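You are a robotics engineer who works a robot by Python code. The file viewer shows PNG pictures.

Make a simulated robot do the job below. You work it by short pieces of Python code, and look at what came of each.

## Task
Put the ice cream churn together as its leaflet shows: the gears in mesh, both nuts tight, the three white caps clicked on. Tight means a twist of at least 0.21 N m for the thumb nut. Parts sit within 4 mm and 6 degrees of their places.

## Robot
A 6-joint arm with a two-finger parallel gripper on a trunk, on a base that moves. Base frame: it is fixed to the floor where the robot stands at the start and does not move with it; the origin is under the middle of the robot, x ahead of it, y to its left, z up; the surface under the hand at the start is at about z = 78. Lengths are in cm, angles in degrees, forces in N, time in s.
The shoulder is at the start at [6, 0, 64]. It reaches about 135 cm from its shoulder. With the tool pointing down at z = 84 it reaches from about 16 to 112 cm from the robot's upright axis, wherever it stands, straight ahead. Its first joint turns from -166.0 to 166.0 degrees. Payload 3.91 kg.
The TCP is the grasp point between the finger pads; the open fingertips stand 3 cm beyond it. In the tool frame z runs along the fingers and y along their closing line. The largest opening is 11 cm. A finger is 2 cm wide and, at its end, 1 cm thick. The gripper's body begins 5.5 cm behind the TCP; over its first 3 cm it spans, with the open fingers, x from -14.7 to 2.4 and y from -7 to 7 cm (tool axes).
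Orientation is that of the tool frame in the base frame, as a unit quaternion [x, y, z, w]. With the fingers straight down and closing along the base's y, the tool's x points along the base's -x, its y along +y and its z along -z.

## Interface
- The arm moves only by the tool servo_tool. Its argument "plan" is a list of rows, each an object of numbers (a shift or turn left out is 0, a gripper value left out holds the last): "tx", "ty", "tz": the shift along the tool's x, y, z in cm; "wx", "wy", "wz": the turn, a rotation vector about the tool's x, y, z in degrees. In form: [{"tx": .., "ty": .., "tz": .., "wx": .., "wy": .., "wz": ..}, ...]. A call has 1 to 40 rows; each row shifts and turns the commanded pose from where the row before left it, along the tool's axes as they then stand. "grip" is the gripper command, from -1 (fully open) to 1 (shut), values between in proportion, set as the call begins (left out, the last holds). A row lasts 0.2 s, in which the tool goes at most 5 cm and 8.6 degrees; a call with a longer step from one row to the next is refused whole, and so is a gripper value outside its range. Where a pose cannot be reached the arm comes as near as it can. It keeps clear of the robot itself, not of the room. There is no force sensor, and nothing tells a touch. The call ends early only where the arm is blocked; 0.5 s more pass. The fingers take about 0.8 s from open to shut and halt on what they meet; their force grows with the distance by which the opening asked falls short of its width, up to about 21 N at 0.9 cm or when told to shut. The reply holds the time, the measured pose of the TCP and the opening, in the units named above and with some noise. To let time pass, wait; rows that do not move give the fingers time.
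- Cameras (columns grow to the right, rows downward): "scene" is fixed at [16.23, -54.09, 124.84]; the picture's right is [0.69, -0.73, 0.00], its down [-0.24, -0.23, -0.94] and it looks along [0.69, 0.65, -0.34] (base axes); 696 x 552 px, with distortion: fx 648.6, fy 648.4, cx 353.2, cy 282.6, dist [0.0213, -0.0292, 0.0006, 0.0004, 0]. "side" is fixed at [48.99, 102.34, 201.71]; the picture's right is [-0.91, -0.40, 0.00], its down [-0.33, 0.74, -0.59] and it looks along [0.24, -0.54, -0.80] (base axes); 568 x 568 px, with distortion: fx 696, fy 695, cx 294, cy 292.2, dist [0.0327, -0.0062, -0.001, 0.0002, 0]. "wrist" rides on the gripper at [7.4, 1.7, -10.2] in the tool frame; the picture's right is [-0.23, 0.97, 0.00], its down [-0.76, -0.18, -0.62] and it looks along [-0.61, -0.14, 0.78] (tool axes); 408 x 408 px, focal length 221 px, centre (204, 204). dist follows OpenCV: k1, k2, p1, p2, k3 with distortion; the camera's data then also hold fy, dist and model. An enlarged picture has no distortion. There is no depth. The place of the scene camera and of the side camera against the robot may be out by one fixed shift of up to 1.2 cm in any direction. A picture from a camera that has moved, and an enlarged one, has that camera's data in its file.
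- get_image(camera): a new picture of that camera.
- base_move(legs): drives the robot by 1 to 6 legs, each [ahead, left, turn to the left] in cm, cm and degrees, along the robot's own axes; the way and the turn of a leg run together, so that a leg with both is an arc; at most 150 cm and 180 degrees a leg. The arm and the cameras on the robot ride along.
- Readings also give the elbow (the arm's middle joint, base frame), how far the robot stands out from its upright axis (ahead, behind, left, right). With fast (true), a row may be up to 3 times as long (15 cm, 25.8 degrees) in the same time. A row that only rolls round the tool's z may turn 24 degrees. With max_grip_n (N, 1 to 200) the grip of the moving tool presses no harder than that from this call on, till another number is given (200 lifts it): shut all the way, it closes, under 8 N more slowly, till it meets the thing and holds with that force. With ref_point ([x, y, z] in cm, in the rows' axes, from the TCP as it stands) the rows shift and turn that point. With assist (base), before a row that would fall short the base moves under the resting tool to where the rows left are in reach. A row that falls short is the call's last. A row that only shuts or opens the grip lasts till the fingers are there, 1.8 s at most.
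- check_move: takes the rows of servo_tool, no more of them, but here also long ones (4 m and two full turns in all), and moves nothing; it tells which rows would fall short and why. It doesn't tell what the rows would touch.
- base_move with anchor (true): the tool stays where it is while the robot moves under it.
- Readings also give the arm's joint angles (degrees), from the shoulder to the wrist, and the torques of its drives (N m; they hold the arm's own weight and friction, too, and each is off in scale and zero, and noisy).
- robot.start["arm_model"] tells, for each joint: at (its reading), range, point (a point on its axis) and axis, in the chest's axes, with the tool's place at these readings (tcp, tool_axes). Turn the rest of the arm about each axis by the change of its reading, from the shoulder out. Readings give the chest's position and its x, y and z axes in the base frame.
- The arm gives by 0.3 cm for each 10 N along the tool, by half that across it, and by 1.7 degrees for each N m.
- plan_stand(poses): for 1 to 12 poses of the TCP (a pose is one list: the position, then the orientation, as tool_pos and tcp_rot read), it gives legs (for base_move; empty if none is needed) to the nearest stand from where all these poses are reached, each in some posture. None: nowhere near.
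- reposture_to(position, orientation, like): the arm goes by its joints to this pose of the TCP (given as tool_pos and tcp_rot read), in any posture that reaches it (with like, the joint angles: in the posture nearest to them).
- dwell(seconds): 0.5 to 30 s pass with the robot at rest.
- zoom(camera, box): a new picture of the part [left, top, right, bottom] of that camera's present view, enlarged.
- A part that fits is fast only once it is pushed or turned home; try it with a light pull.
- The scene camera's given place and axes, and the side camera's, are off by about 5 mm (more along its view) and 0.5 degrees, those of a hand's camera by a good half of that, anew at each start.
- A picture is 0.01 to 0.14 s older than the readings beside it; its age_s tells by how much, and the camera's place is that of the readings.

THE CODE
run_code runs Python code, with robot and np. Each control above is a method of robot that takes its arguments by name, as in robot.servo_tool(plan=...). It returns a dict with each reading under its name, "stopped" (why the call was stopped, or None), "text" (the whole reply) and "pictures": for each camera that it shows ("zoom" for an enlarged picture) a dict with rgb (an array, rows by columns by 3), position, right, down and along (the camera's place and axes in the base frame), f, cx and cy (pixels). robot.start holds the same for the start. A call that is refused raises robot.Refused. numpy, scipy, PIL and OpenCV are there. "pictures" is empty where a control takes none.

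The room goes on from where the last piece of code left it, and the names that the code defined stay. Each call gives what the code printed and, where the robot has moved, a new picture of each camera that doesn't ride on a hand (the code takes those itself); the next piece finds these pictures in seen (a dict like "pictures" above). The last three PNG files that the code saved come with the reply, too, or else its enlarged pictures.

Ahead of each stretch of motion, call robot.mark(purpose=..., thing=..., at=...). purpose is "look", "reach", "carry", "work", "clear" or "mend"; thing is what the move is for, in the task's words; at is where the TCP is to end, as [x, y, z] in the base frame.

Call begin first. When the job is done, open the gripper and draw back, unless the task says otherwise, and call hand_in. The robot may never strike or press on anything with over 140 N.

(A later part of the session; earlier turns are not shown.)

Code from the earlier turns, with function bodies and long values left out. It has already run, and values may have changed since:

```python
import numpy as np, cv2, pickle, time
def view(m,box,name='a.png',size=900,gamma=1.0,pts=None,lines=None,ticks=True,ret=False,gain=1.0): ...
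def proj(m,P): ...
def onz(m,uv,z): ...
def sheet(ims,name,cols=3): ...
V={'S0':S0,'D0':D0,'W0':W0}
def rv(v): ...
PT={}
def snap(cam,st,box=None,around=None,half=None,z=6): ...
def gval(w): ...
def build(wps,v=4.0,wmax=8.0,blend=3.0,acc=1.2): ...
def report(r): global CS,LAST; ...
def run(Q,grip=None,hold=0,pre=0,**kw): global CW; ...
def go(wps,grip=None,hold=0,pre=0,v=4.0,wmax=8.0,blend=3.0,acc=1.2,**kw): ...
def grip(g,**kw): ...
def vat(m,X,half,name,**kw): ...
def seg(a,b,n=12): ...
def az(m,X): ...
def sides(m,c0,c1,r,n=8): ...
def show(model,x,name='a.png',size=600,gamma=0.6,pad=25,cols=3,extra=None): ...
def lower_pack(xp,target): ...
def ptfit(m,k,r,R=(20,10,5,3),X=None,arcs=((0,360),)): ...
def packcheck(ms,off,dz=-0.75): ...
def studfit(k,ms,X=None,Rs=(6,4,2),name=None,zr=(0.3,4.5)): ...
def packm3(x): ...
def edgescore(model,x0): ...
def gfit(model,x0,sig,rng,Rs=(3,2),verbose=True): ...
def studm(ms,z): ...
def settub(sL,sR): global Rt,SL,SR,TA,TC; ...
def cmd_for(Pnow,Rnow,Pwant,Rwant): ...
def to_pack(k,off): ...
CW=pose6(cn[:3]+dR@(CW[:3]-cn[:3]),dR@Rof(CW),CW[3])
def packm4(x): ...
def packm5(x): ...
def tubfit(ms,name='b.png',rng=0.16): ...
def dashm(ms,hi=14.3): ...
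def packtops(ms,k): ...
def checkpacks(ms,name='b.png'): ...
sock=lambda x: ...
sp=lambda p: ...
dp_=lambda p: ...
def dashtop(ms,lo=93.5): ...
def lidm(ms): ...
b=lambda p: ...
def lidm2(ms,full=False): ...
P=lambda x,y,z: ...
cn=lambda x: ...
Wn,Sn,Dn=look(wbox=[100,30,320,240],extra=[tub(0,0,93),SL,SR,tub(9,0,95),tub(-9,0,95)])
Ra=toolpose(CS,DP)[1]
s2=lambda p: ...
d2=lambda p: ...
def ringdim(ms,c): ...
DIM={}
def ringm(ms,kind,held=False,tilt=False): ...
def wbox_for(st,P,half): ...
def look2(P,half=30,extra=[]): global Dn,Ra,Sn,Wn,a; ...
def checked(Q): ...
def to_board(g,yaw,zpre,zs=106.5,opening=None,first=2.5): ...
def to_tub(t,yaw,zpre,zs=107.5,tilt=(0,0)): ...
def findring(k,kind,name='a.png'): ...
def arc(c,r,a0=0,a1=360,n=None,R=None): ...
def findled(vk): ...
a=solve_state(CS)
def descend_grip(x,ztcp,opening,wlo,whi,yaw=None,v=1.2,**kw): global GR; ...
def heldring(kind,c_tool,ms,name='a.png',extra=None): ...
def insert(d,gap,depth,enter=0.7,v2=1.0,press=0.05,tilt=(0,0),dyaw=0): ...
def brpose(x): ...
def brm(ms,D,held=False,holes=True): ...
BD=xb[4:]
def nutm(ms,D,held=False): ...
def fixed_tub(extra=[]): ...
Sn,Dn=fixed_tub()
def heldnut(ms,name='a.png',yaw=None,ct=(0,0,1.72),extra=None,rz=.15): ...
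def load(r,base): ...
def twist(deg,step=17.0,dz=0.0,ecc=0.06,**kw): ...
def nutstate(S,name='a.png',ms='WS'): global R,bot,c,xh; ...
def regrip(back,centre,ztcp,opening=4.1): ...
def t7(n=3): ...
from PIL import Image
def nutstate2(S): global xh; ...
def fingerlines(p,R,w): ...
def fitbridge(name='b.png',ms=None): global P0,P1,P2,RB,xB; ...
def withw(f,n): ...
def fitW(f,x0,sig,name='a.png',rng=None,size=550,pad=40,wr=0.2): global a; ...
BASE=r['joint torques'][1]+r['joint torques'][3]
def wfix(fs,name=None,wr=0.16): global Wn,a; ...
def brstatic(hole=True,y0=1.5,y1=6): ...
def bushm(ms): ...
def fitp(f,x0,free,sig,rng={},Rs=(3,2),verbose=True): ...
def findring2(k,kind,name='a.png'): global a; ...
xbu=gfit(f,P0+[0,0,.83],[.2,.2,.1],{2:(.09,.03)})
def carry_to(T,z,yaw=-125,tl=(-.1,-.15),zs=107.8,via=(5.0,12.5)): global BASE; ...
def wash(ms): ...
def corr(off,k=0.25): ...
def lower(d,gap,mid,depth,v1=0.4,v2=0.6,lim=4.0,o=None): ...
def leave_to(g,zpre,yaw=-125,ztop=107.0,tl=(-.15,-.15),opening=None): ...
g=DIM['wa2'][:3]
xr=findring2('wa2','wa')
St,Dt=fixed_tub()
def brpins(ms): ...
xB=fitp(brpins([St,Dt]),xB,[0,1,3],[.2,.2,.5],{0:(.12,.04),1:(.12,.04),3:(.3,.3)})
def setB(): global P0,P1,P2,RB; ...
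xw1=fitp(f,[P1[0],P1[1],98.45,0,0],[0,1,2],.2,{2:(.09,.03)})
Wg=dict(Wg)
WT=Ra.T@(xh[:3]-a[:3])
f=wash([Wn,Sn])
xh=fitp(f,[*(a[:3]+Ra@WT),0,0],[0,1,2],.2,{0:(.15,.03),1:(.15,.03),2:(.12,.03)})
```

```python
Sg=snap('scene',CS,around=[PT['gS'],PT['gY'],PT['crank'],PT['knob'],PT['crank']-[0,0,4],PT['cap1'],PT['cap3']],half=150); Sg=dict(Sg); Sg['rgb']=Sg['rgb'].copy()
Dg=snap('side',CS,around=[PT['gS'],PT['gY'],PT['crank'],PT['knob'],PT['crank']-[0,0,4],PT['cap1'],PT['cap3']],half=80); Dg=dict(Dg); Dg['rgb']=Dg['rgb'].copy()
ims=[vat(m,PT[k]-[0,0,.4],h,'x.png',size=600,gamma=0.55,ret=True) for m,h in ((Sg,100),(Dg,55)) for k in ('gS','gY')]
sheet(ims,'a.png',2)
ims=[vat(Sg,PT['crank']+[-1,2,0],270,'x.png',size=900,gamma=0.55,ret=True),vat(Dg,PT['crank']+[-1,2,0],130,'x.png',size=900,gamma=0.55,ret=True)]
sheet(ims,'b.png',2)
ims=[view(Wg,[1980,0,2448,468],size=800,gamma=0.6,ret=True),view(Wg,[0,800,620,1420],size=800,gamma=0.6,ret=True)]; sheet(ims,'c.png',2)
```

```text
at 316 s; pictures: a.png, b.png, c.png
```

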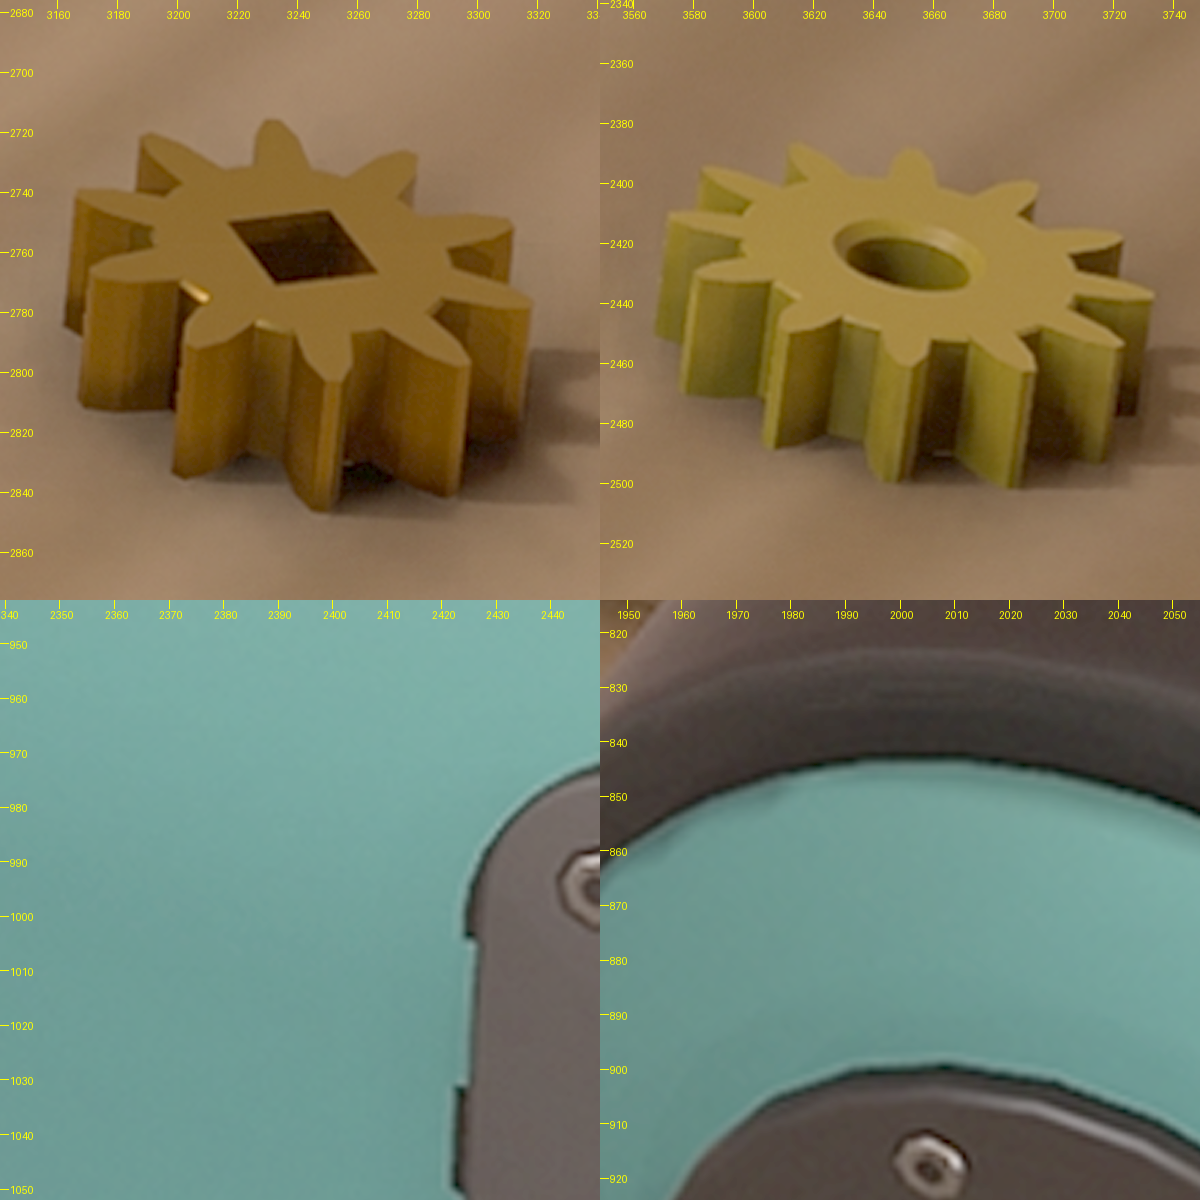

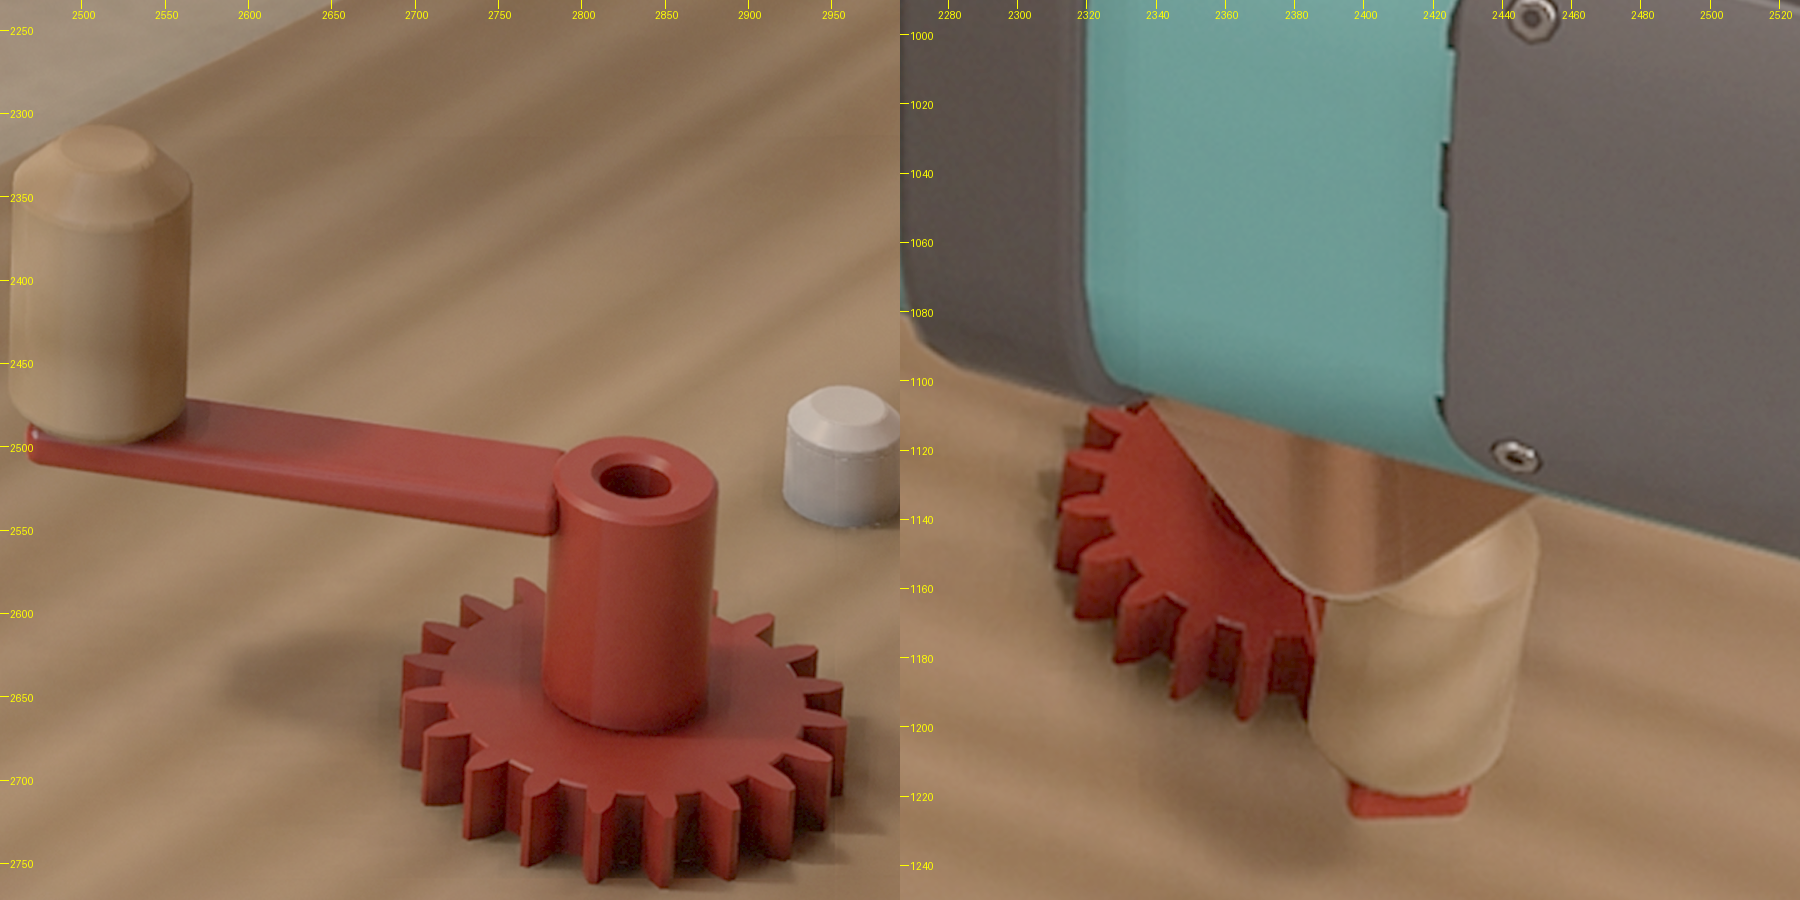

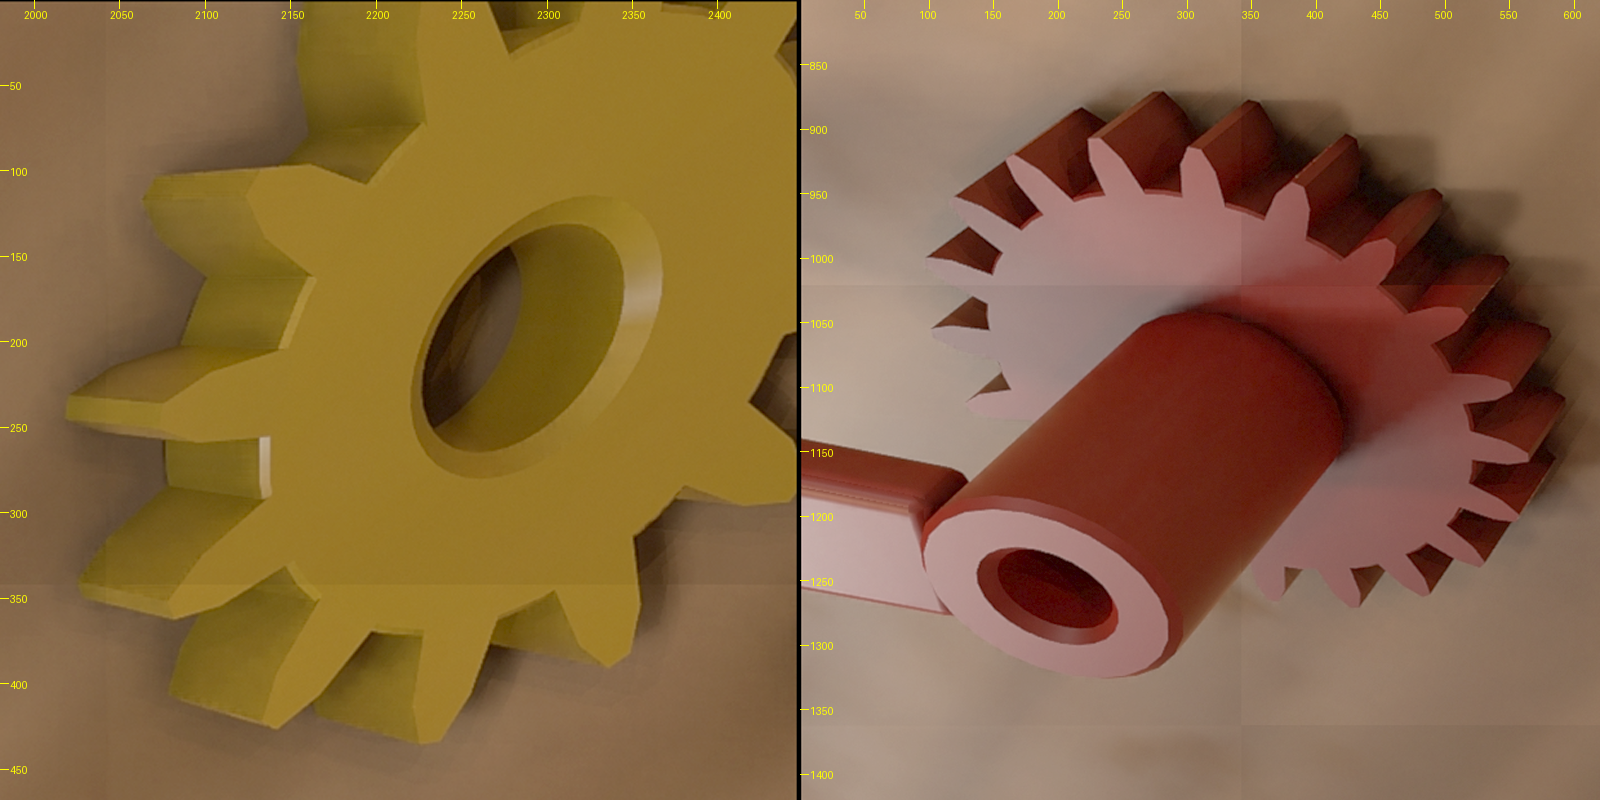

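```python
GN={'gS':10,'gY':12,'crank':20}
def tooth2d(N,T):
    rp=N*0.125; dr,dt,wr,wp,wt=T
    return np.array([[rp-dr,-wr],[rp,-wp],[rp+dt,-wt],[rp+dt,wt],[rp,wp],[rp-dr,wr]])
def gearlines(c,R,N,T,z=0.0,teeth=None,n=4,tip=False):
    t=tooth2d(N,T); out=[]
    for k in (range(N) if teeth is None else teeth):
        Rk=R@rv([0,0,360./N*k]); P=c+np.c_[t,np.full(6,z)]@Rk.T
        for i in ((0,1,2,3,4) if tip else (0,1,3,4)):
            p,q=P[i],P[i+1]; out.append(seg(p+.12*(q-p),q-.12*(q-p),n))
    return out
def sqlines(c,R,h,ang=0,z=0,n=10):
    out=[]
    for k in range(4):
        Rk=R@rv([0,0,ang+90*k]); out.append(seg(c+Rk@[h,-.85*h,z],c+Rk@[h,.85*h,z],n))
    return out
GT=(0.3,0.25,0.17,0.14,0.045)
def gdim(ms,k):
    N=GN[k]
    def f(x):
        c=np.array(x[:3]); R=rv([0,0,x[3]]); out=[]
        for m in ms:
            out+=[(m,L) for L in gearlines(c,R,N,x[4:9],tip=True)]
            if k=='gS': out+=[(m,L) for L in sqlines(c,R,x[9],x[10])]
            elif k=='gY': out+=[(m,arc(c,x[9],n=40))]
        return out
    return f
for k,uv in (('gS',[(3231,2716),(3251,2802),(3216,2750),(3251,2746),(3267,2767),(3233,2770)]),('gY',[(3653,2388),(3651,2460)])):
    P=np.array([onz(Sg,np.array(u,float),80.07) for u in uv]); c=P[:2].mean(0); print(k,c,np.linalg.norm(P-c,axis=1).round(2),np.degrees(np.arctan2(*(P-c)[:,[1,0]].T)).round(1))
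```

```text
gS [ 77.985 -25.236  80.07 ] [1.43 1.43 0.49 0.51 0.52 0.46] [  35.5 -144.5   98.9    5.7  -81.4 -170.5]
gY [ 95.867 -25.84   80.07 ] [1.7 1.7] [  22.1 -157.9]
at 316 s; pictures: none, as the robot has not moved
```

```python
f=gdim([Sg],'gS'); xS=fitp(f,[77.985,-25.27,80.07,35.5,*GT,0.35,18],[0,1,3,4,5,6,7,8,9,10],[.2,.2,3,.05,.05,.05,.05,.03,.05,3],{0:(.09,.03),1:(.09,.03)}); show(f,xS,'a.png',size=800)
f=gdim([Sg],'gY'); xY=fitp(f,[95.85,-25.86,80.07,22,*GT,0.53],[0,1,3,4,5,6,7,8,9],[.2,.2,3,.05,.05,.05,.05,.03,.05],{0:(.09,.03),1:(.09,.03)}); show(f,xY,'b.png',size=800)
St,Dt=snap('scene',CS,around=[P0,P0+[0,0,4]],half=60),None
def sqm(ms,top=True):
    def f(x):
        c=np.array([x[0],x[1],0]); R=rv([0,0,x[2]]); h=x[3]; zt=x[4]; out=[]
        for m in ms:
            d=R.T@(m['pos']-c)
            for sx in (1,-1):
                for sy in (1,-1):
                    if sx*d[0]>h or sy*d[1]>h: out.append((m,seg(c+R@[sx*h,sy*h,zt-.85],c+R@[sx*h,sy*h,zt-.1],10)))
            for k in range(4):
                Rk=R@rv([0,0,90*k])
                if (Rk.T@(m['pos']-c))[0]>h: out.append((m,seg(c+Rk@[h,-.85*h,zt],c+Rk@[h,.85*h,zt],8)))
            t=np.array([x[0],x[1],x[5]]); out+=[(m,L) for L in sides(m,t-[0,0,.15],t-[0,0,.85],0.3,n=8)]
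        return out
    return f
ms=[V['S147'],V['D147']]
print([k for k in V if isinstance(k,str) and k.endswith(('140','143','147','145'))])
f=sqm(ms); xq=fitp(f,[78.15,24.28,-10,.32,99.5,100.5],[0,1,2,3,4],[.2,.2,3,.03,.05],{0:(.09,.03),1:(.09,.03),2:(12,2)}); show(f,xq,'c.png',size=700)
```

```text
fit [ 77.988 -25.256  80.07   35.456   0.299   0.199   0.175   0.142   0.051   0.352  18.385]
fit [ 95.841 -25.856  80.07   21.865   0.299   0.206   0.177   0.146   0.048   0.53 ]
['W140', 'S140', 'D140', 'W143', 'S143', 'D143', 'W145', 'S145', 'D145', 'W147', 'S147', 'D147']
fit [ 78.161  24.309  -8.981   0.314  99.496 100.5  ]
at 316 s; pictures: a.png, b.png, c.png
```

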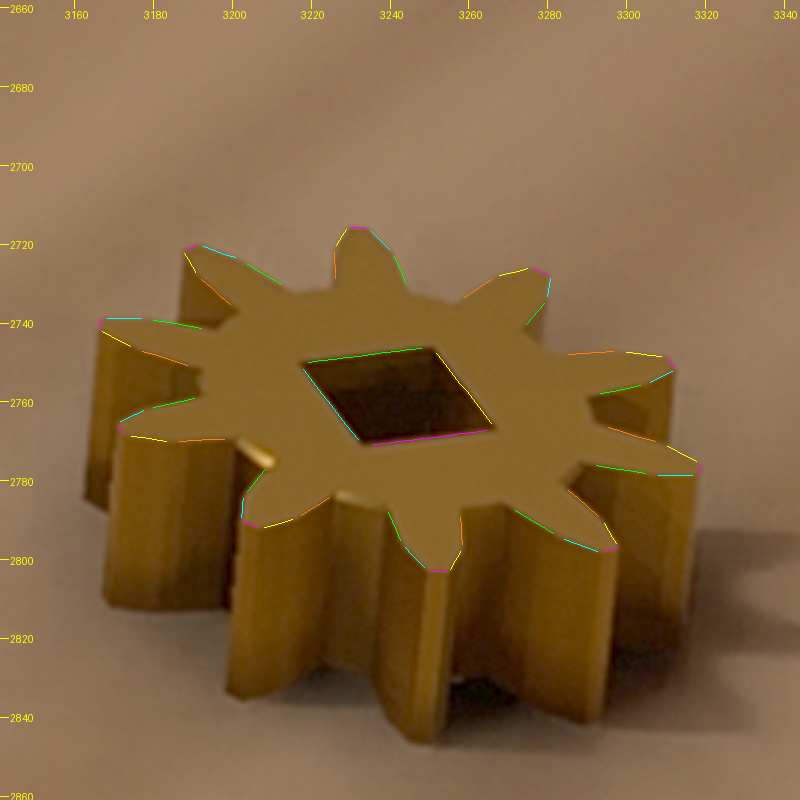

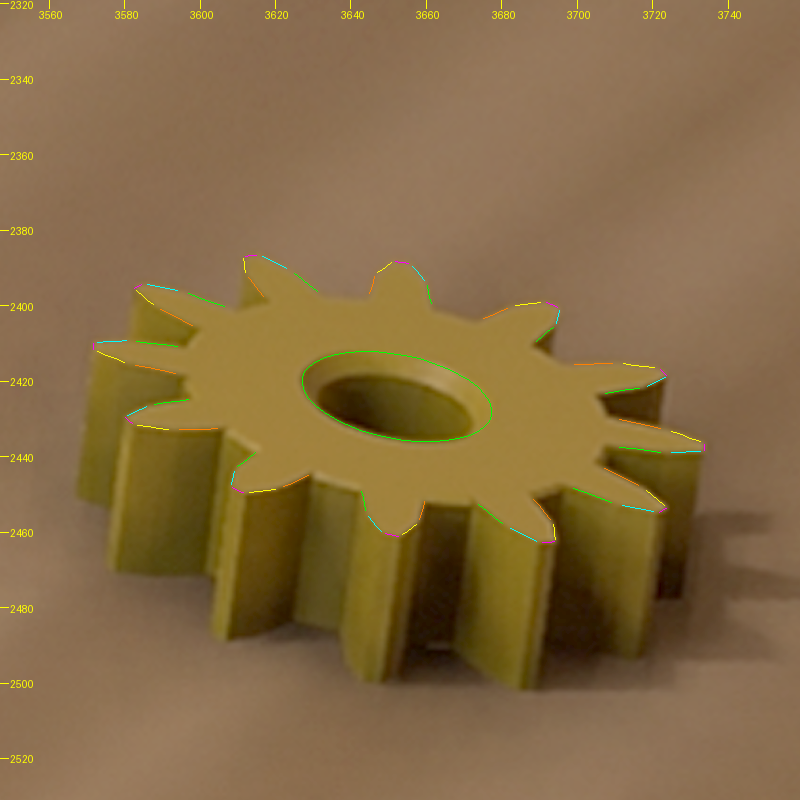

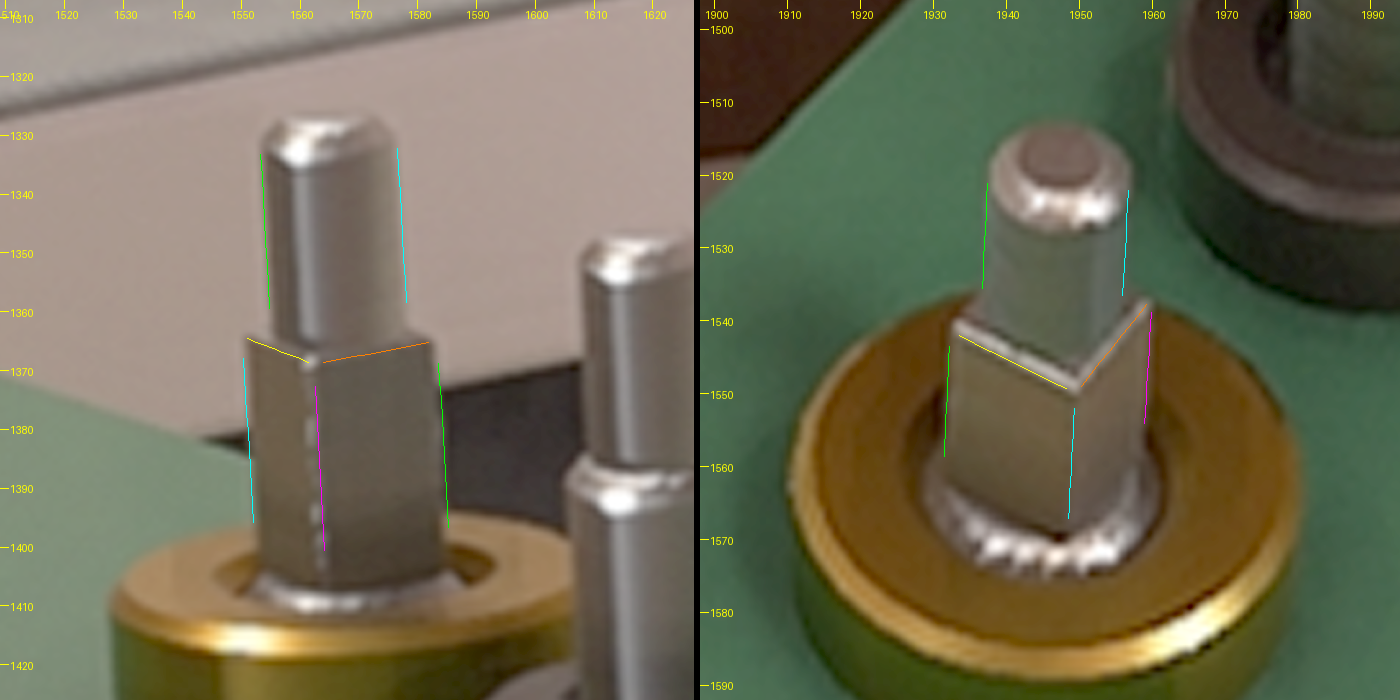

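```python
import cv2
z=robot.zoom(camera='scene',box=[385,230,505,305])['pictures']['zoom']; print(z['rgb'].shape)
z2=robot.zoom(camera='scene',box=[435,248,495,292])['pictures']['zoom']; print(z2['rgb'].shape)
s=1400/z['rgb'].shape[1]
def zray(z,uv): return np.array(z['along'])+np.array(z['right'])*(uv[0]-z['cx'])/z['f']+np.array(z['down'])*(uv[1]-z['cy'])/z['f']
def zproj(z,d): return np.array([z['cx']+z['f']*(d@z['right'])/(d@z['along']),z['cy']+z['f']*(d@z['down'])/(d@z['along'])])
src=np.array([(698,524),(1142,652),(972,434),(858,738),(1039,621),(914,586)],float)/s
dst=np.array([(-12.2,0),(12.2,0),(0,-7.05),(0,7.05),(6.75,0),(0,0)],float)
src2=np.array([zproj(z2,zray(z,u)) for u in src])
k=100; Hh,_=cv2.findHomography(src2,(dst+[3,8])*k)
im=cv2.warpPerspective((255*(z2['rgb']/255.)**0.7).astype(np.uint8),Hh,(14*k,12*k),flags=cv2.INTER_CUBIC)
cv2.line(im,(0,800),(1400,800),(0,255,255),1); cv2.line(im,(975,0),(975,1200),(0,255,255),1)
Image.fromarray(im).save('a.png')
```

```text
(549, 696, 3)
(549, 696, 3)
at 316 s; pictures: a.png
```

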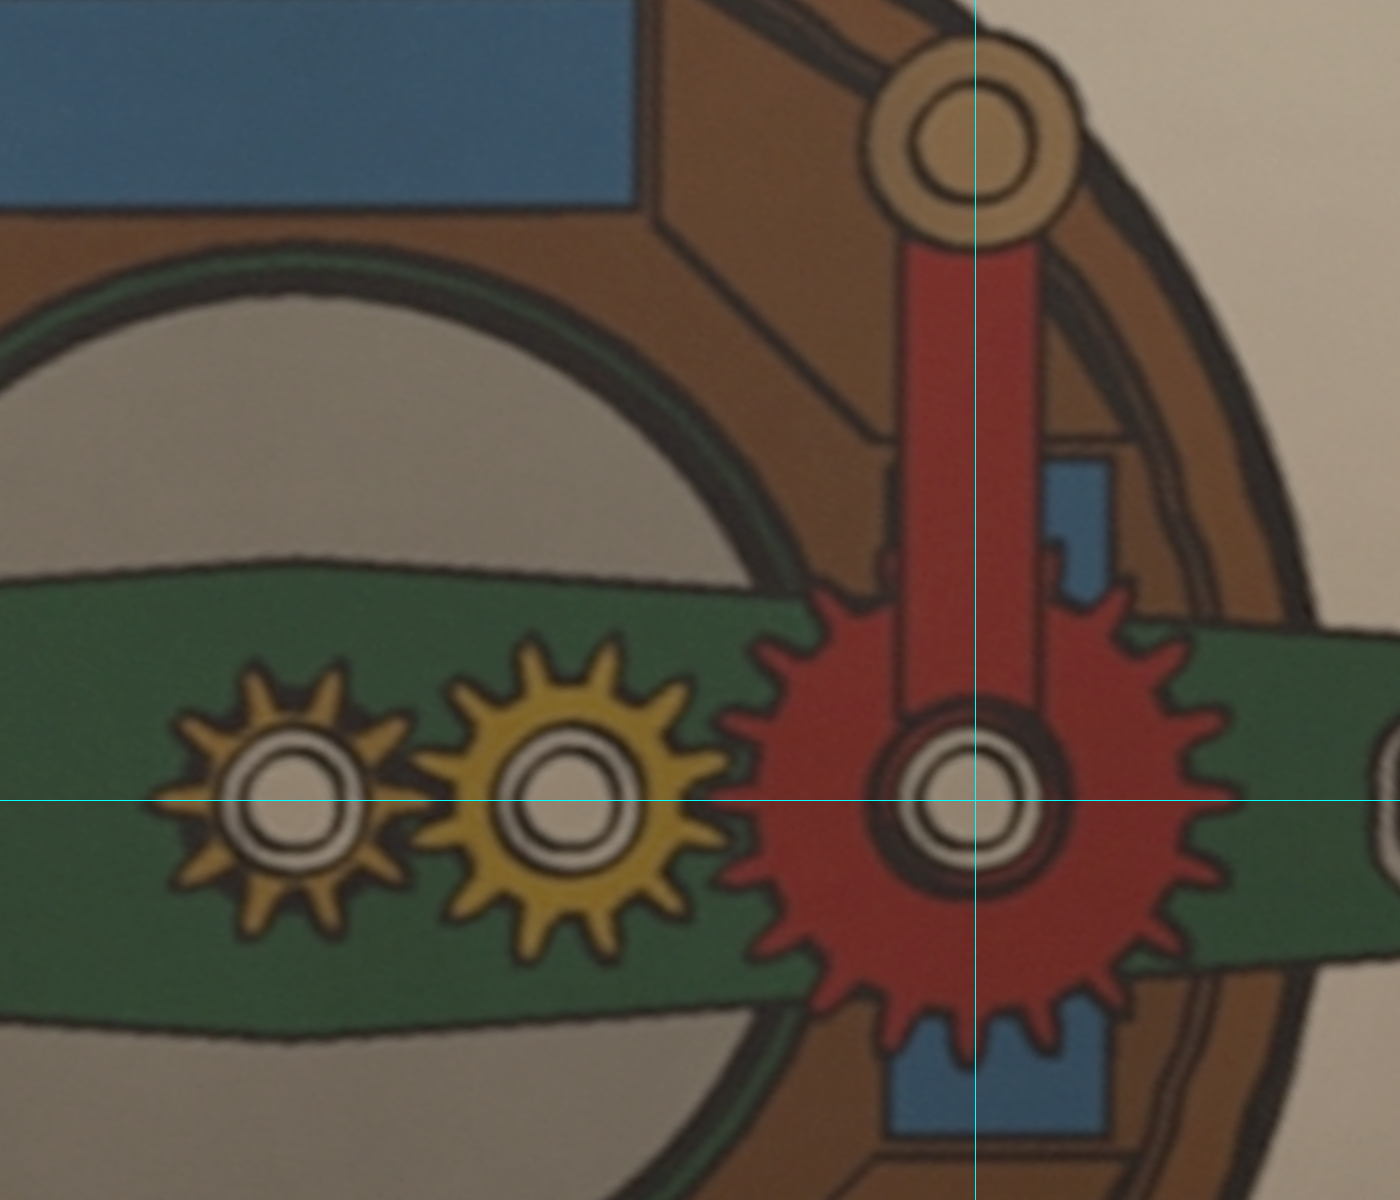

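```python
r=go([((CW[0],CW[1],CW[2]-0.27,*CW[3:]),0.25)]); print('push',load(r,BASE))
robot.mark(purpose='clear',thing='second black washer',at=[float(P2[0]),float(P2[1]),107.5])
grip(gval(4.2))
g=xS[:3]
robot.mark(purpose='reach',thing='orange gear with the square hole',at=[float(g[0]),float(g[1]),82.27])
x0,y0=CW[0],CW[1]; o=tuple(CW[3:]); tl=(-.1,-.15); G=(g[0]-.05,g[1]+.2)
Q=build([((x0,y0,107.6,*o),2.2),((x0+.6,y0-5,108.2,-118,*tl),4.0),((x0+.8,0,104,-102,*tl),4.5),((*G,90.5,-72.5,*tl),4.5),((*G,84.4,-72.5,*tl),2.2)],v=4.5,wmax=8.2,blend=2.0)
print(len(Q)); r=run(checked(Q))
GT=(0.3,0.203,0.176,0.144,0.05)
def gearm(ms,k,held=False):
    N=GN[k]
    def f(x):
        c,R=brpose(x); out=[]
        for m in ms:
            tt=None
            if held:
                # teeth not hidden by the fingers
                tt=[i for i in range(N) if abs(np.sin(np.radians(held+360./N*i)))<0.8]
            out+=[(m,L) for L in gearlines(c,R,N,GT,teeth=tt)]
            out+=[(m,L) for L in sqlines(c,R,.352,18.2)] if k=='gS' else [(m,arc(c,.53,n=40,R=R))]
        return out
    return f
look2([g,g-[0,0,1.7]],half=90)
xg=np.array([*xS[:4],0,0]); wfix([L for m,L in gearm([Wn],'gS')(xg)],wr=.24)
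f=gearm([Wn],'gS'); xg=fitp(f,xg,[0,1,3],[.1,.1,2]); show(gearm([Wn,Sn],'gS'),xg,'a.png',size=700)
St,Dt=fixed_tub(); xB=fitp(brpins([St,Dt]),xB,[0,1,3],[.2,.2,.5],{0:(.12,.04),1:(.12,.04),3:(.3,.3)}); setB()
xw2=fitp(wash([St,Dt]),[P2[0],P2[1],98.45,0,0],[0,1,2],.2,{2:(.09,.03)})
xq=fitp(sqm([St,Dt]),xq,[0,1,2],[.2,.2,3],{0:(.09,.03),1:(.09,.03),2:(6,2)})
show(lambda x:wash([St,Dt])(xw2)+sqm([St,Dt])(xq),None,'b.png',size=900,pad=40,cols=2)
```

```text
st 153 t 317.0 cmd [  77.     18.02  101.18 -125.  ] read-cmd [ 0.09 -0.23 -0.11  0.18  0.05  0.25] w 1.7 stopped None
   q [4.7, -10.3, 0.0, 106.7, -0.1, 83.6, 120.4] tau [0.18, -15.51, 0.0, -18.67, -0.07, 0.43, 0.08]
push 2.215686274509802
st 154 t 317.6 cmd [  77.     18.02  101.18 -125.  ] read-cmd [ 0.02 -0.3  -0.27  0.28  0.05  0.25] w 4.18 stopped None
   q [4.8, -10.4, 0.0, 106.9, -0.1, 83.4, 120.3] tau [0.4, -15.17, -0.3, -20.98, -0.14, 0.27, 0.0]
19
st 155 t 322.1 cmd [ 77.94 -25.06  84.4  -72.5 ] read-cmd [ 0.13 -0.44 -0.24  0.07  0.35  0.11] w 4.18 stopped None
   q [43.7, 11.1, 0.0, 101.2, 0.3, 67.7, 28.8] tau [-0.29, -37.45, 0.65, -19.82, -0.09, 0.04, 0.13]
wrist-cmd [ 0.29 -0.34 -0.53  0.23  0.51  0.13]
S155 {'fRp': [-1.0, 5.3], 'fRm': [-1.4, 5.0]}
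D155 {}
actual [ 78.1  -25.47  84.03 -72.37   0.31  -0.04] actual-cmd [ 0.16 -0.41 -0.37  0.13  0.41  0.11]
hand shift [0.106 0.083] a-cmd [ 0.27 -0.33 -0.37  0.13  0.41  0.11]
fit [ 77.988 -25.255  80.07   35.253   0.      0.   ]
fit [78.169 24.283 97.64  -9.878  0.     0.   ]
[78.169 24.283 97.64 ] [ 77.697  21.573 100.527] [ 77.011  17.633 103.514]
fit [76.995 17.669 98.444  0.     0.   ]
fit [ 78.156  24.31   -9.067   0.314  99.496 100.5  ]
at 322 s; pictures: scene, side, a.png, b.png
```

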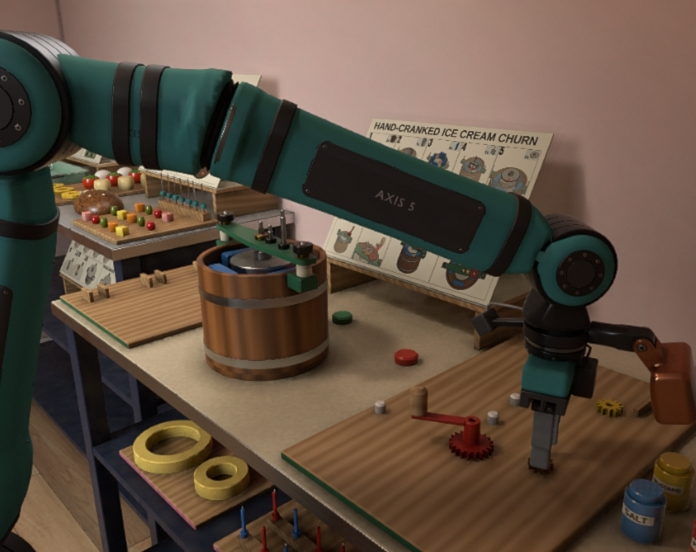

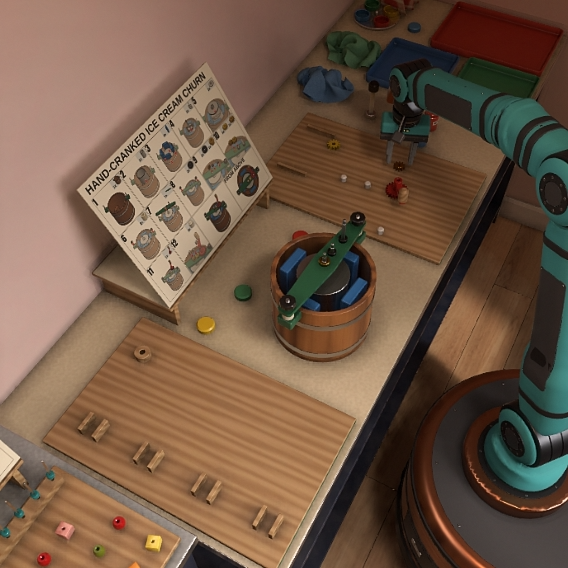

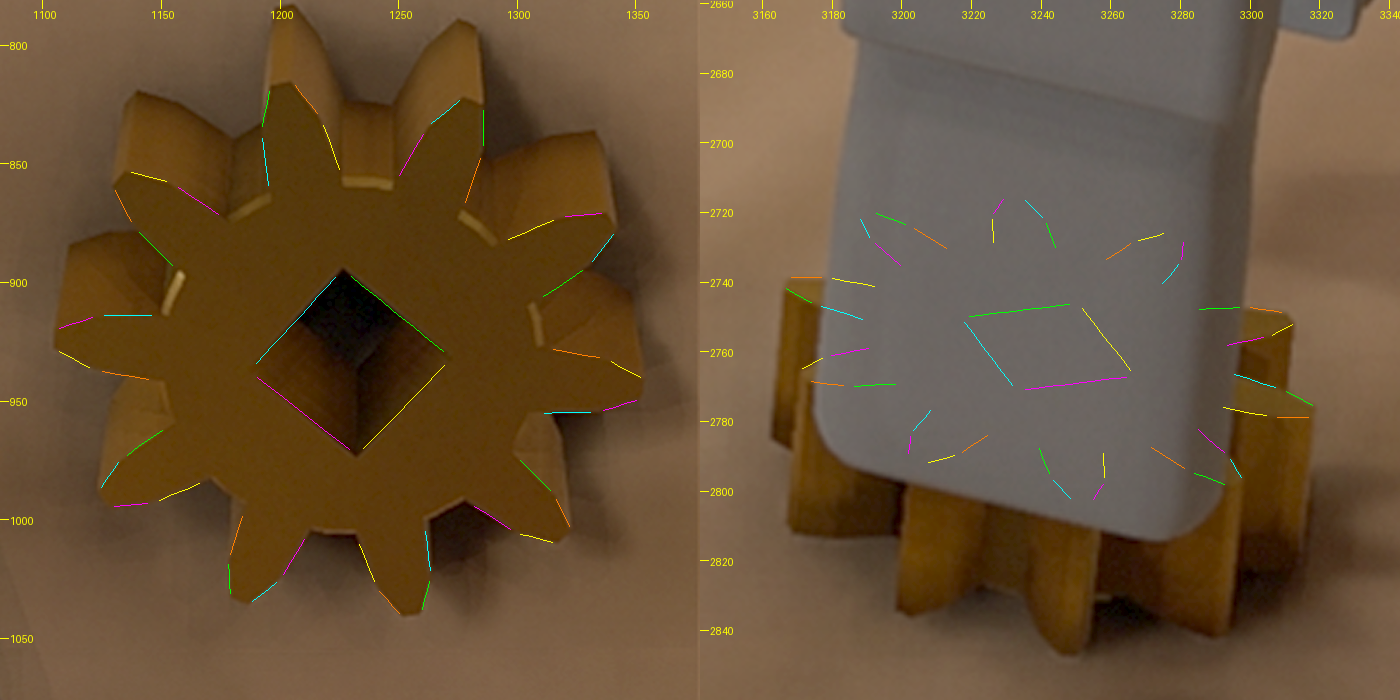

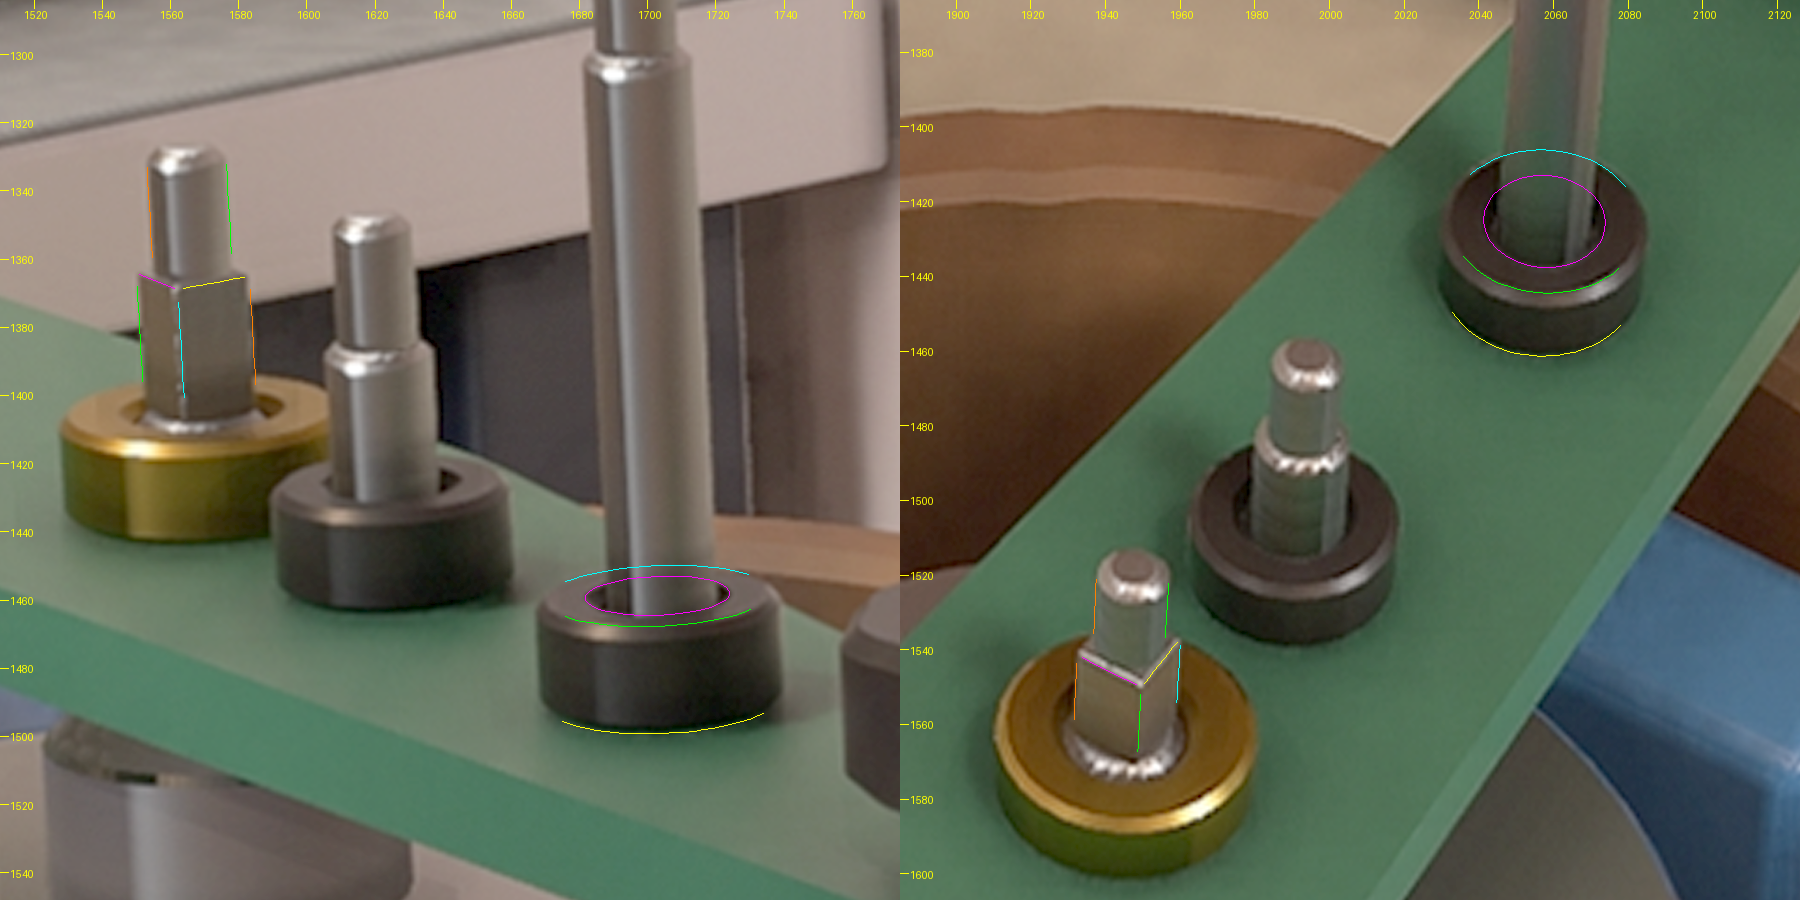

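```python
r=descend_grip(xg[:2],82.28,4.2,2.5,2.95,yaw=xg[3]-18-90)
robot.mark(purpose='carry',thing='orange gear with the square hole',at=[float(xq[0]),float(xq[1]),101.65])
carry_to((xq[0]-.05,xq[1]+.25),104.65,yaw=-135.2,zs=108.0,via=(4.0,14.0))
look2([P0,P0+[0,0,5],P1,P1-[0,0,3]],half=110)
def gearheld(ms,k,ph):
    """ph: angle of tooth 0 from the tool's -x; teeth behind the fingers are left out"""
    N=GN[k]
    def f(x):
        c,R=brpose(x); out=[]; rt=N*.125+.2
        for m in ms:
            if m['cam']=='wrist':
                tt=[i for i in range(N) if abs(np.sin(np.radians(ph+360./N*i)))<0.85]
                out+=[(m,L) for L in gearlines(c,R,N,GT,teeth=tt)]
                out+=[(m,L) for L in sqlines(c,R,.352,18.2)] if k=='gS' else [(m,arc(c,.53,n=40,R=R))]
            else:
                a0=az(m,c); ang=lambda i:(a[3]+ph+360./N*i-a0+180)%360-180
                ok=lambda i:abs(np.sin(np.radians(ph+360./N*i)))<0.7
                near=[i for i in range(N) if abs(ang(i))<50 and ok(i)]
                out+=[(m,L) for L in gearlines(c,R,N,GT,teeth=[i for i in range(N) if ok(i)])]
                out+=[(m,L) for L in gearlines(c,R,N,GT,z=-1.0,teeth=near)]
                for i in near:
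                    Rk=R@rv([0,0,360./N*i])
                    for s in (1,-1): out.append((m,seg(c+Rk@[rt,s*.05,-.1],c+Rk@[rt,s*.05,-.9],8)))
        return out
    return f
f=gearheld([Wn,Sn],'gS',108); xh=fitp(f,[*(a[:3]+Ra@[0,0,2.2]),a[3]+108,0,0],[0,1,2,3],[.2,.2,.2,2],{0:(.15,.03),1:(.15,.03),2:(.15,.03)}); show(f,xh,'a.png',size=700,pad=70)
print('in tool',Ra.T@(xh[:3]-a[:3]),xh[3]-a[3],'vs dasher',xh[:2]-xq[:2],'gap',xh[2]-1-100.5,'flat',(xh[3]+18.2-xq[2]+45)%90-45)
vat(Wn,P0+[0,0,2],300,'b.png',gamma=0.6,lines=[proj(Wn,L) for m,L in ringm([Wn],'bush')(xbu)+wash([Wn])(xw1)+sqm([Wn])(xq)])
```

```text
st 156 t 323.1 cmd [ 77.72 -24.93  82.65 -72.88] read-cmd [ 0.23 -0.3  -0.36  0.12  0.07  0.22] w 4.18 stopped None
   q [43.5, 11.1, 0.0, 102.9, -0.3, 65.5, 29.7] tau [0.59, -37.07, 0.17, -20.42, -0.18, -0.08, 0.07]
st 157 t 323.7 cmd [ 77.72 -24.93  82.65 -72.88] read-cmd [ 0.23 -0.3  -0.39  0.12  0.07  0.22] w 2.71 stopped None
   q [43.5, 11.2, 0.0, 102.9, -0.3, 65.6, 29.7] tau [0.34, -36.31, 0.25, -20.14, -0.21, -0.05, 0.02]
20
st 158 t 328.7 cmd [  78.11   24.56  104.65 -135.2 ] read-cmd [ 0.02 -0.39 -0.07  0.38  0.01  0.36] w 2.7 stopped None
   q [-2.8, -9.4, 0.0, 102.2, -0.2, 87.2, 137.9] tau [-0.14, -16.06, 0.05, -20.85, -0.3, 0.28, 0.05]
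wrist-cmd [-0.05 -0.54 -0.29  0.47 -0.03  0.25]
S158 {}
D158 {}
actual [  78.11   24.13  104.52 -134.78   -0.1     0.17] actual-cmd [ 0.   -0.43 -0.13  0.42 -0.    0.32]
fit [ 77.998  24.032 102.299 -26.605   0.      0.   ]
in tool [-0.137 -0.011  2.219] 108.17952306684316 vs dasher [-0.158 -0.278] gap 0.7985190268138069 flat 0.6621862371358276
b.png origin 939 599 scale 1.5000
at 329 s; pictures: scene, side, a.png, b.png
```

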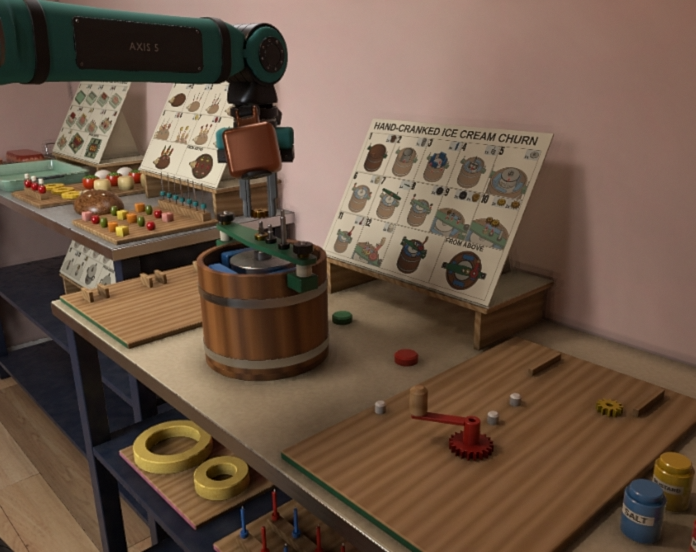

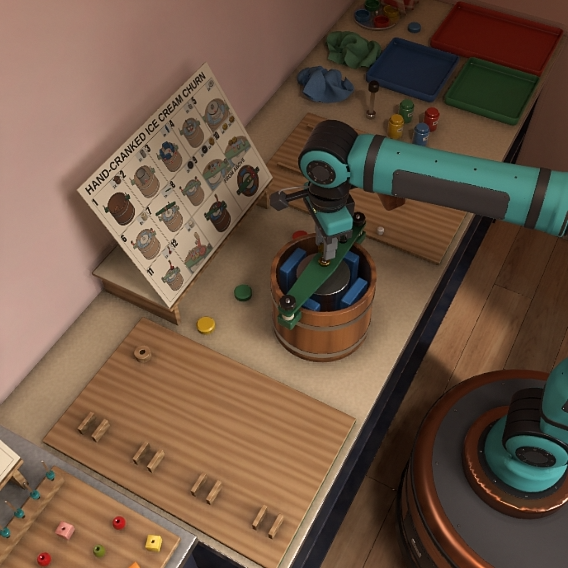

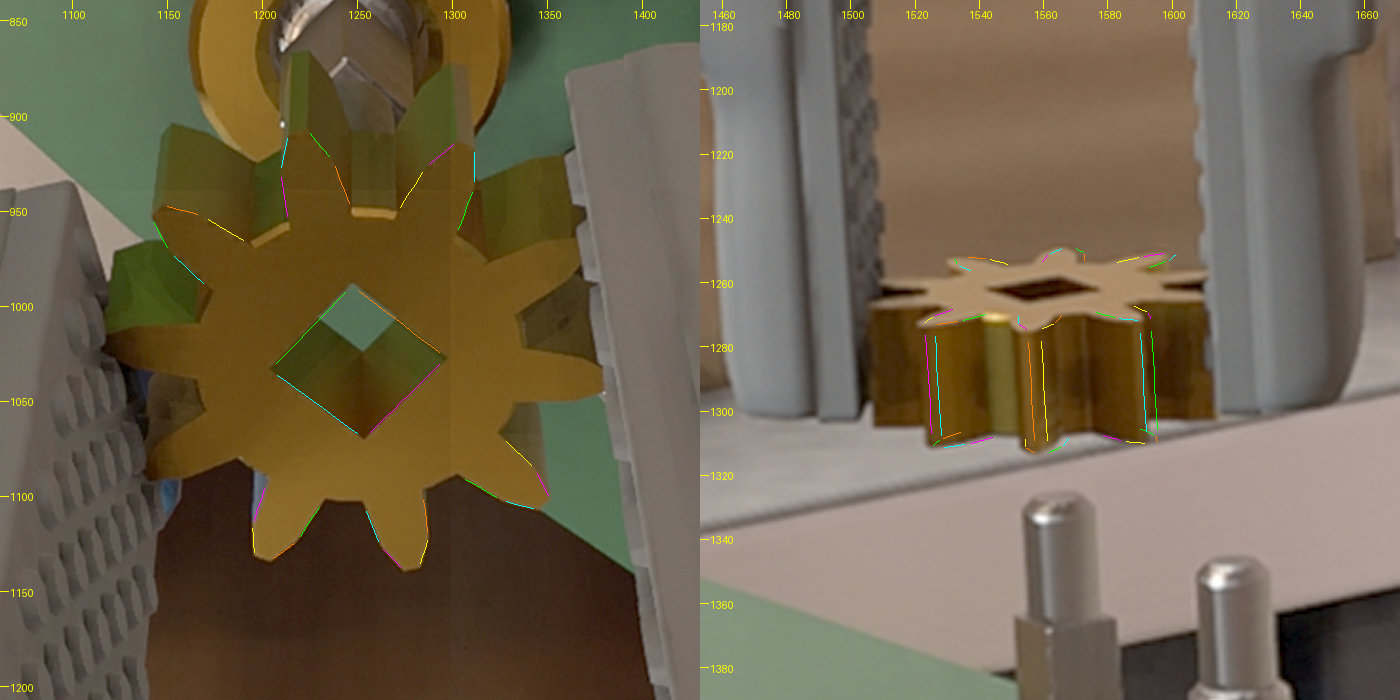

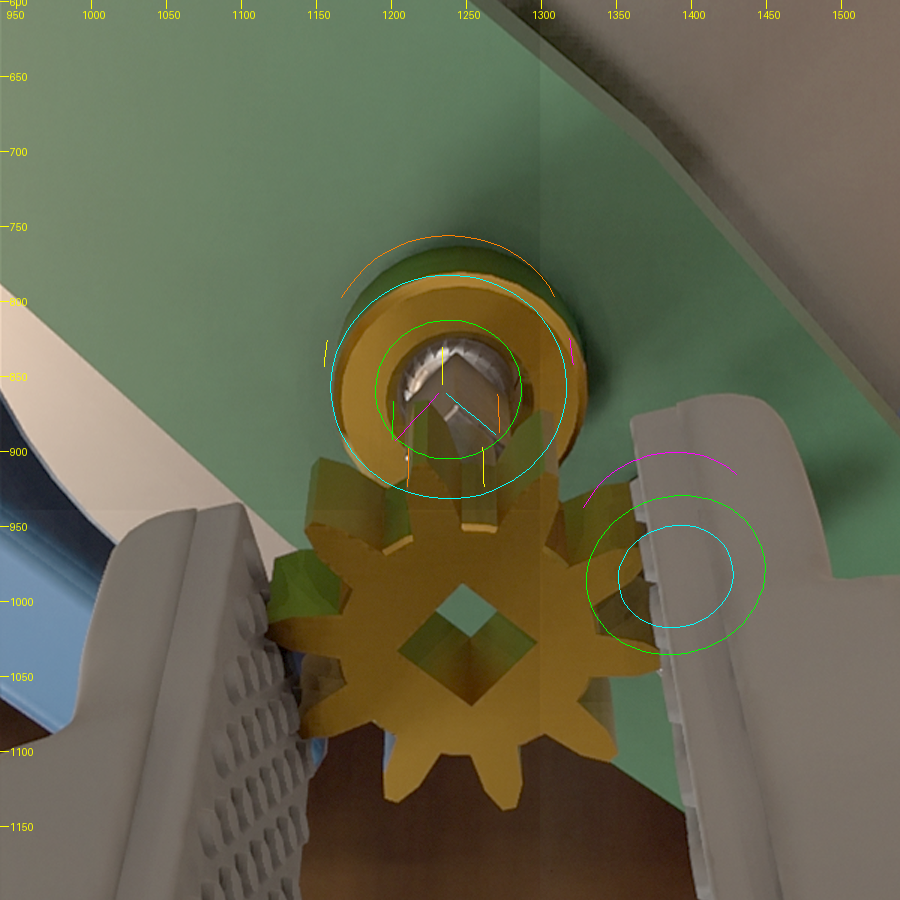

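```python
def bushstatic(c=None,span=75):
    c=xbu if c is None else c; a0=az(Wn,c)
    return [arc(c,1.012,a0-span,a0+span,n=40),arc(c-[0,0,.1],1.085,a0-50,a0+50,n=20),arc(c-[0,0,.8],1.085,a0-50,a0+50,n=20)]
wfix(bushstatic(),'b.png',wr=.24)
f=gearheld([Wn,Sn],'gS',108); xh=fitp(f,[*(a[:3]+Ra@[-.12,0,2.22]),a[3]+108,0,0],[0,1,2,3],[.2,.2,.2,2],{0:(.12,.03),1:(.12,.03),2:(.12,.03)}); show(f,xh,'a.png',size=700,pad=70)
print('in tool',Ra.T@(xh[:3]-a[:3]),xh[3]-a[3],'vs dasher',xh[:2]-xq[:2],'gap',xh[2]-1-100.5,'flat',(xh[3]+18.2-xq[2]+45)%90-45)
xt=fitp(f,xh,[0,1,2,3,4,5],[.2,.2,.2,2,1,1])
```

```text
hand shift [0.028 0.131] a-cmd [ 0.03 -0.3  -0.13  0.42 -0.    0.32]
fit [ 78.014  24.153 102.273 -26.576   0.      0.   ]
in tool [-0.152 -0.013  2.245] 108.2080084109945 vs dasher [-0.143 -0.157] gap 0.7725251771041854 flat 0.6906715812871624
fit [ 78.014  24.154 102.273 -26.556  -0.264  -0.093]
at 329 s; pictures: b.png, a.png
```

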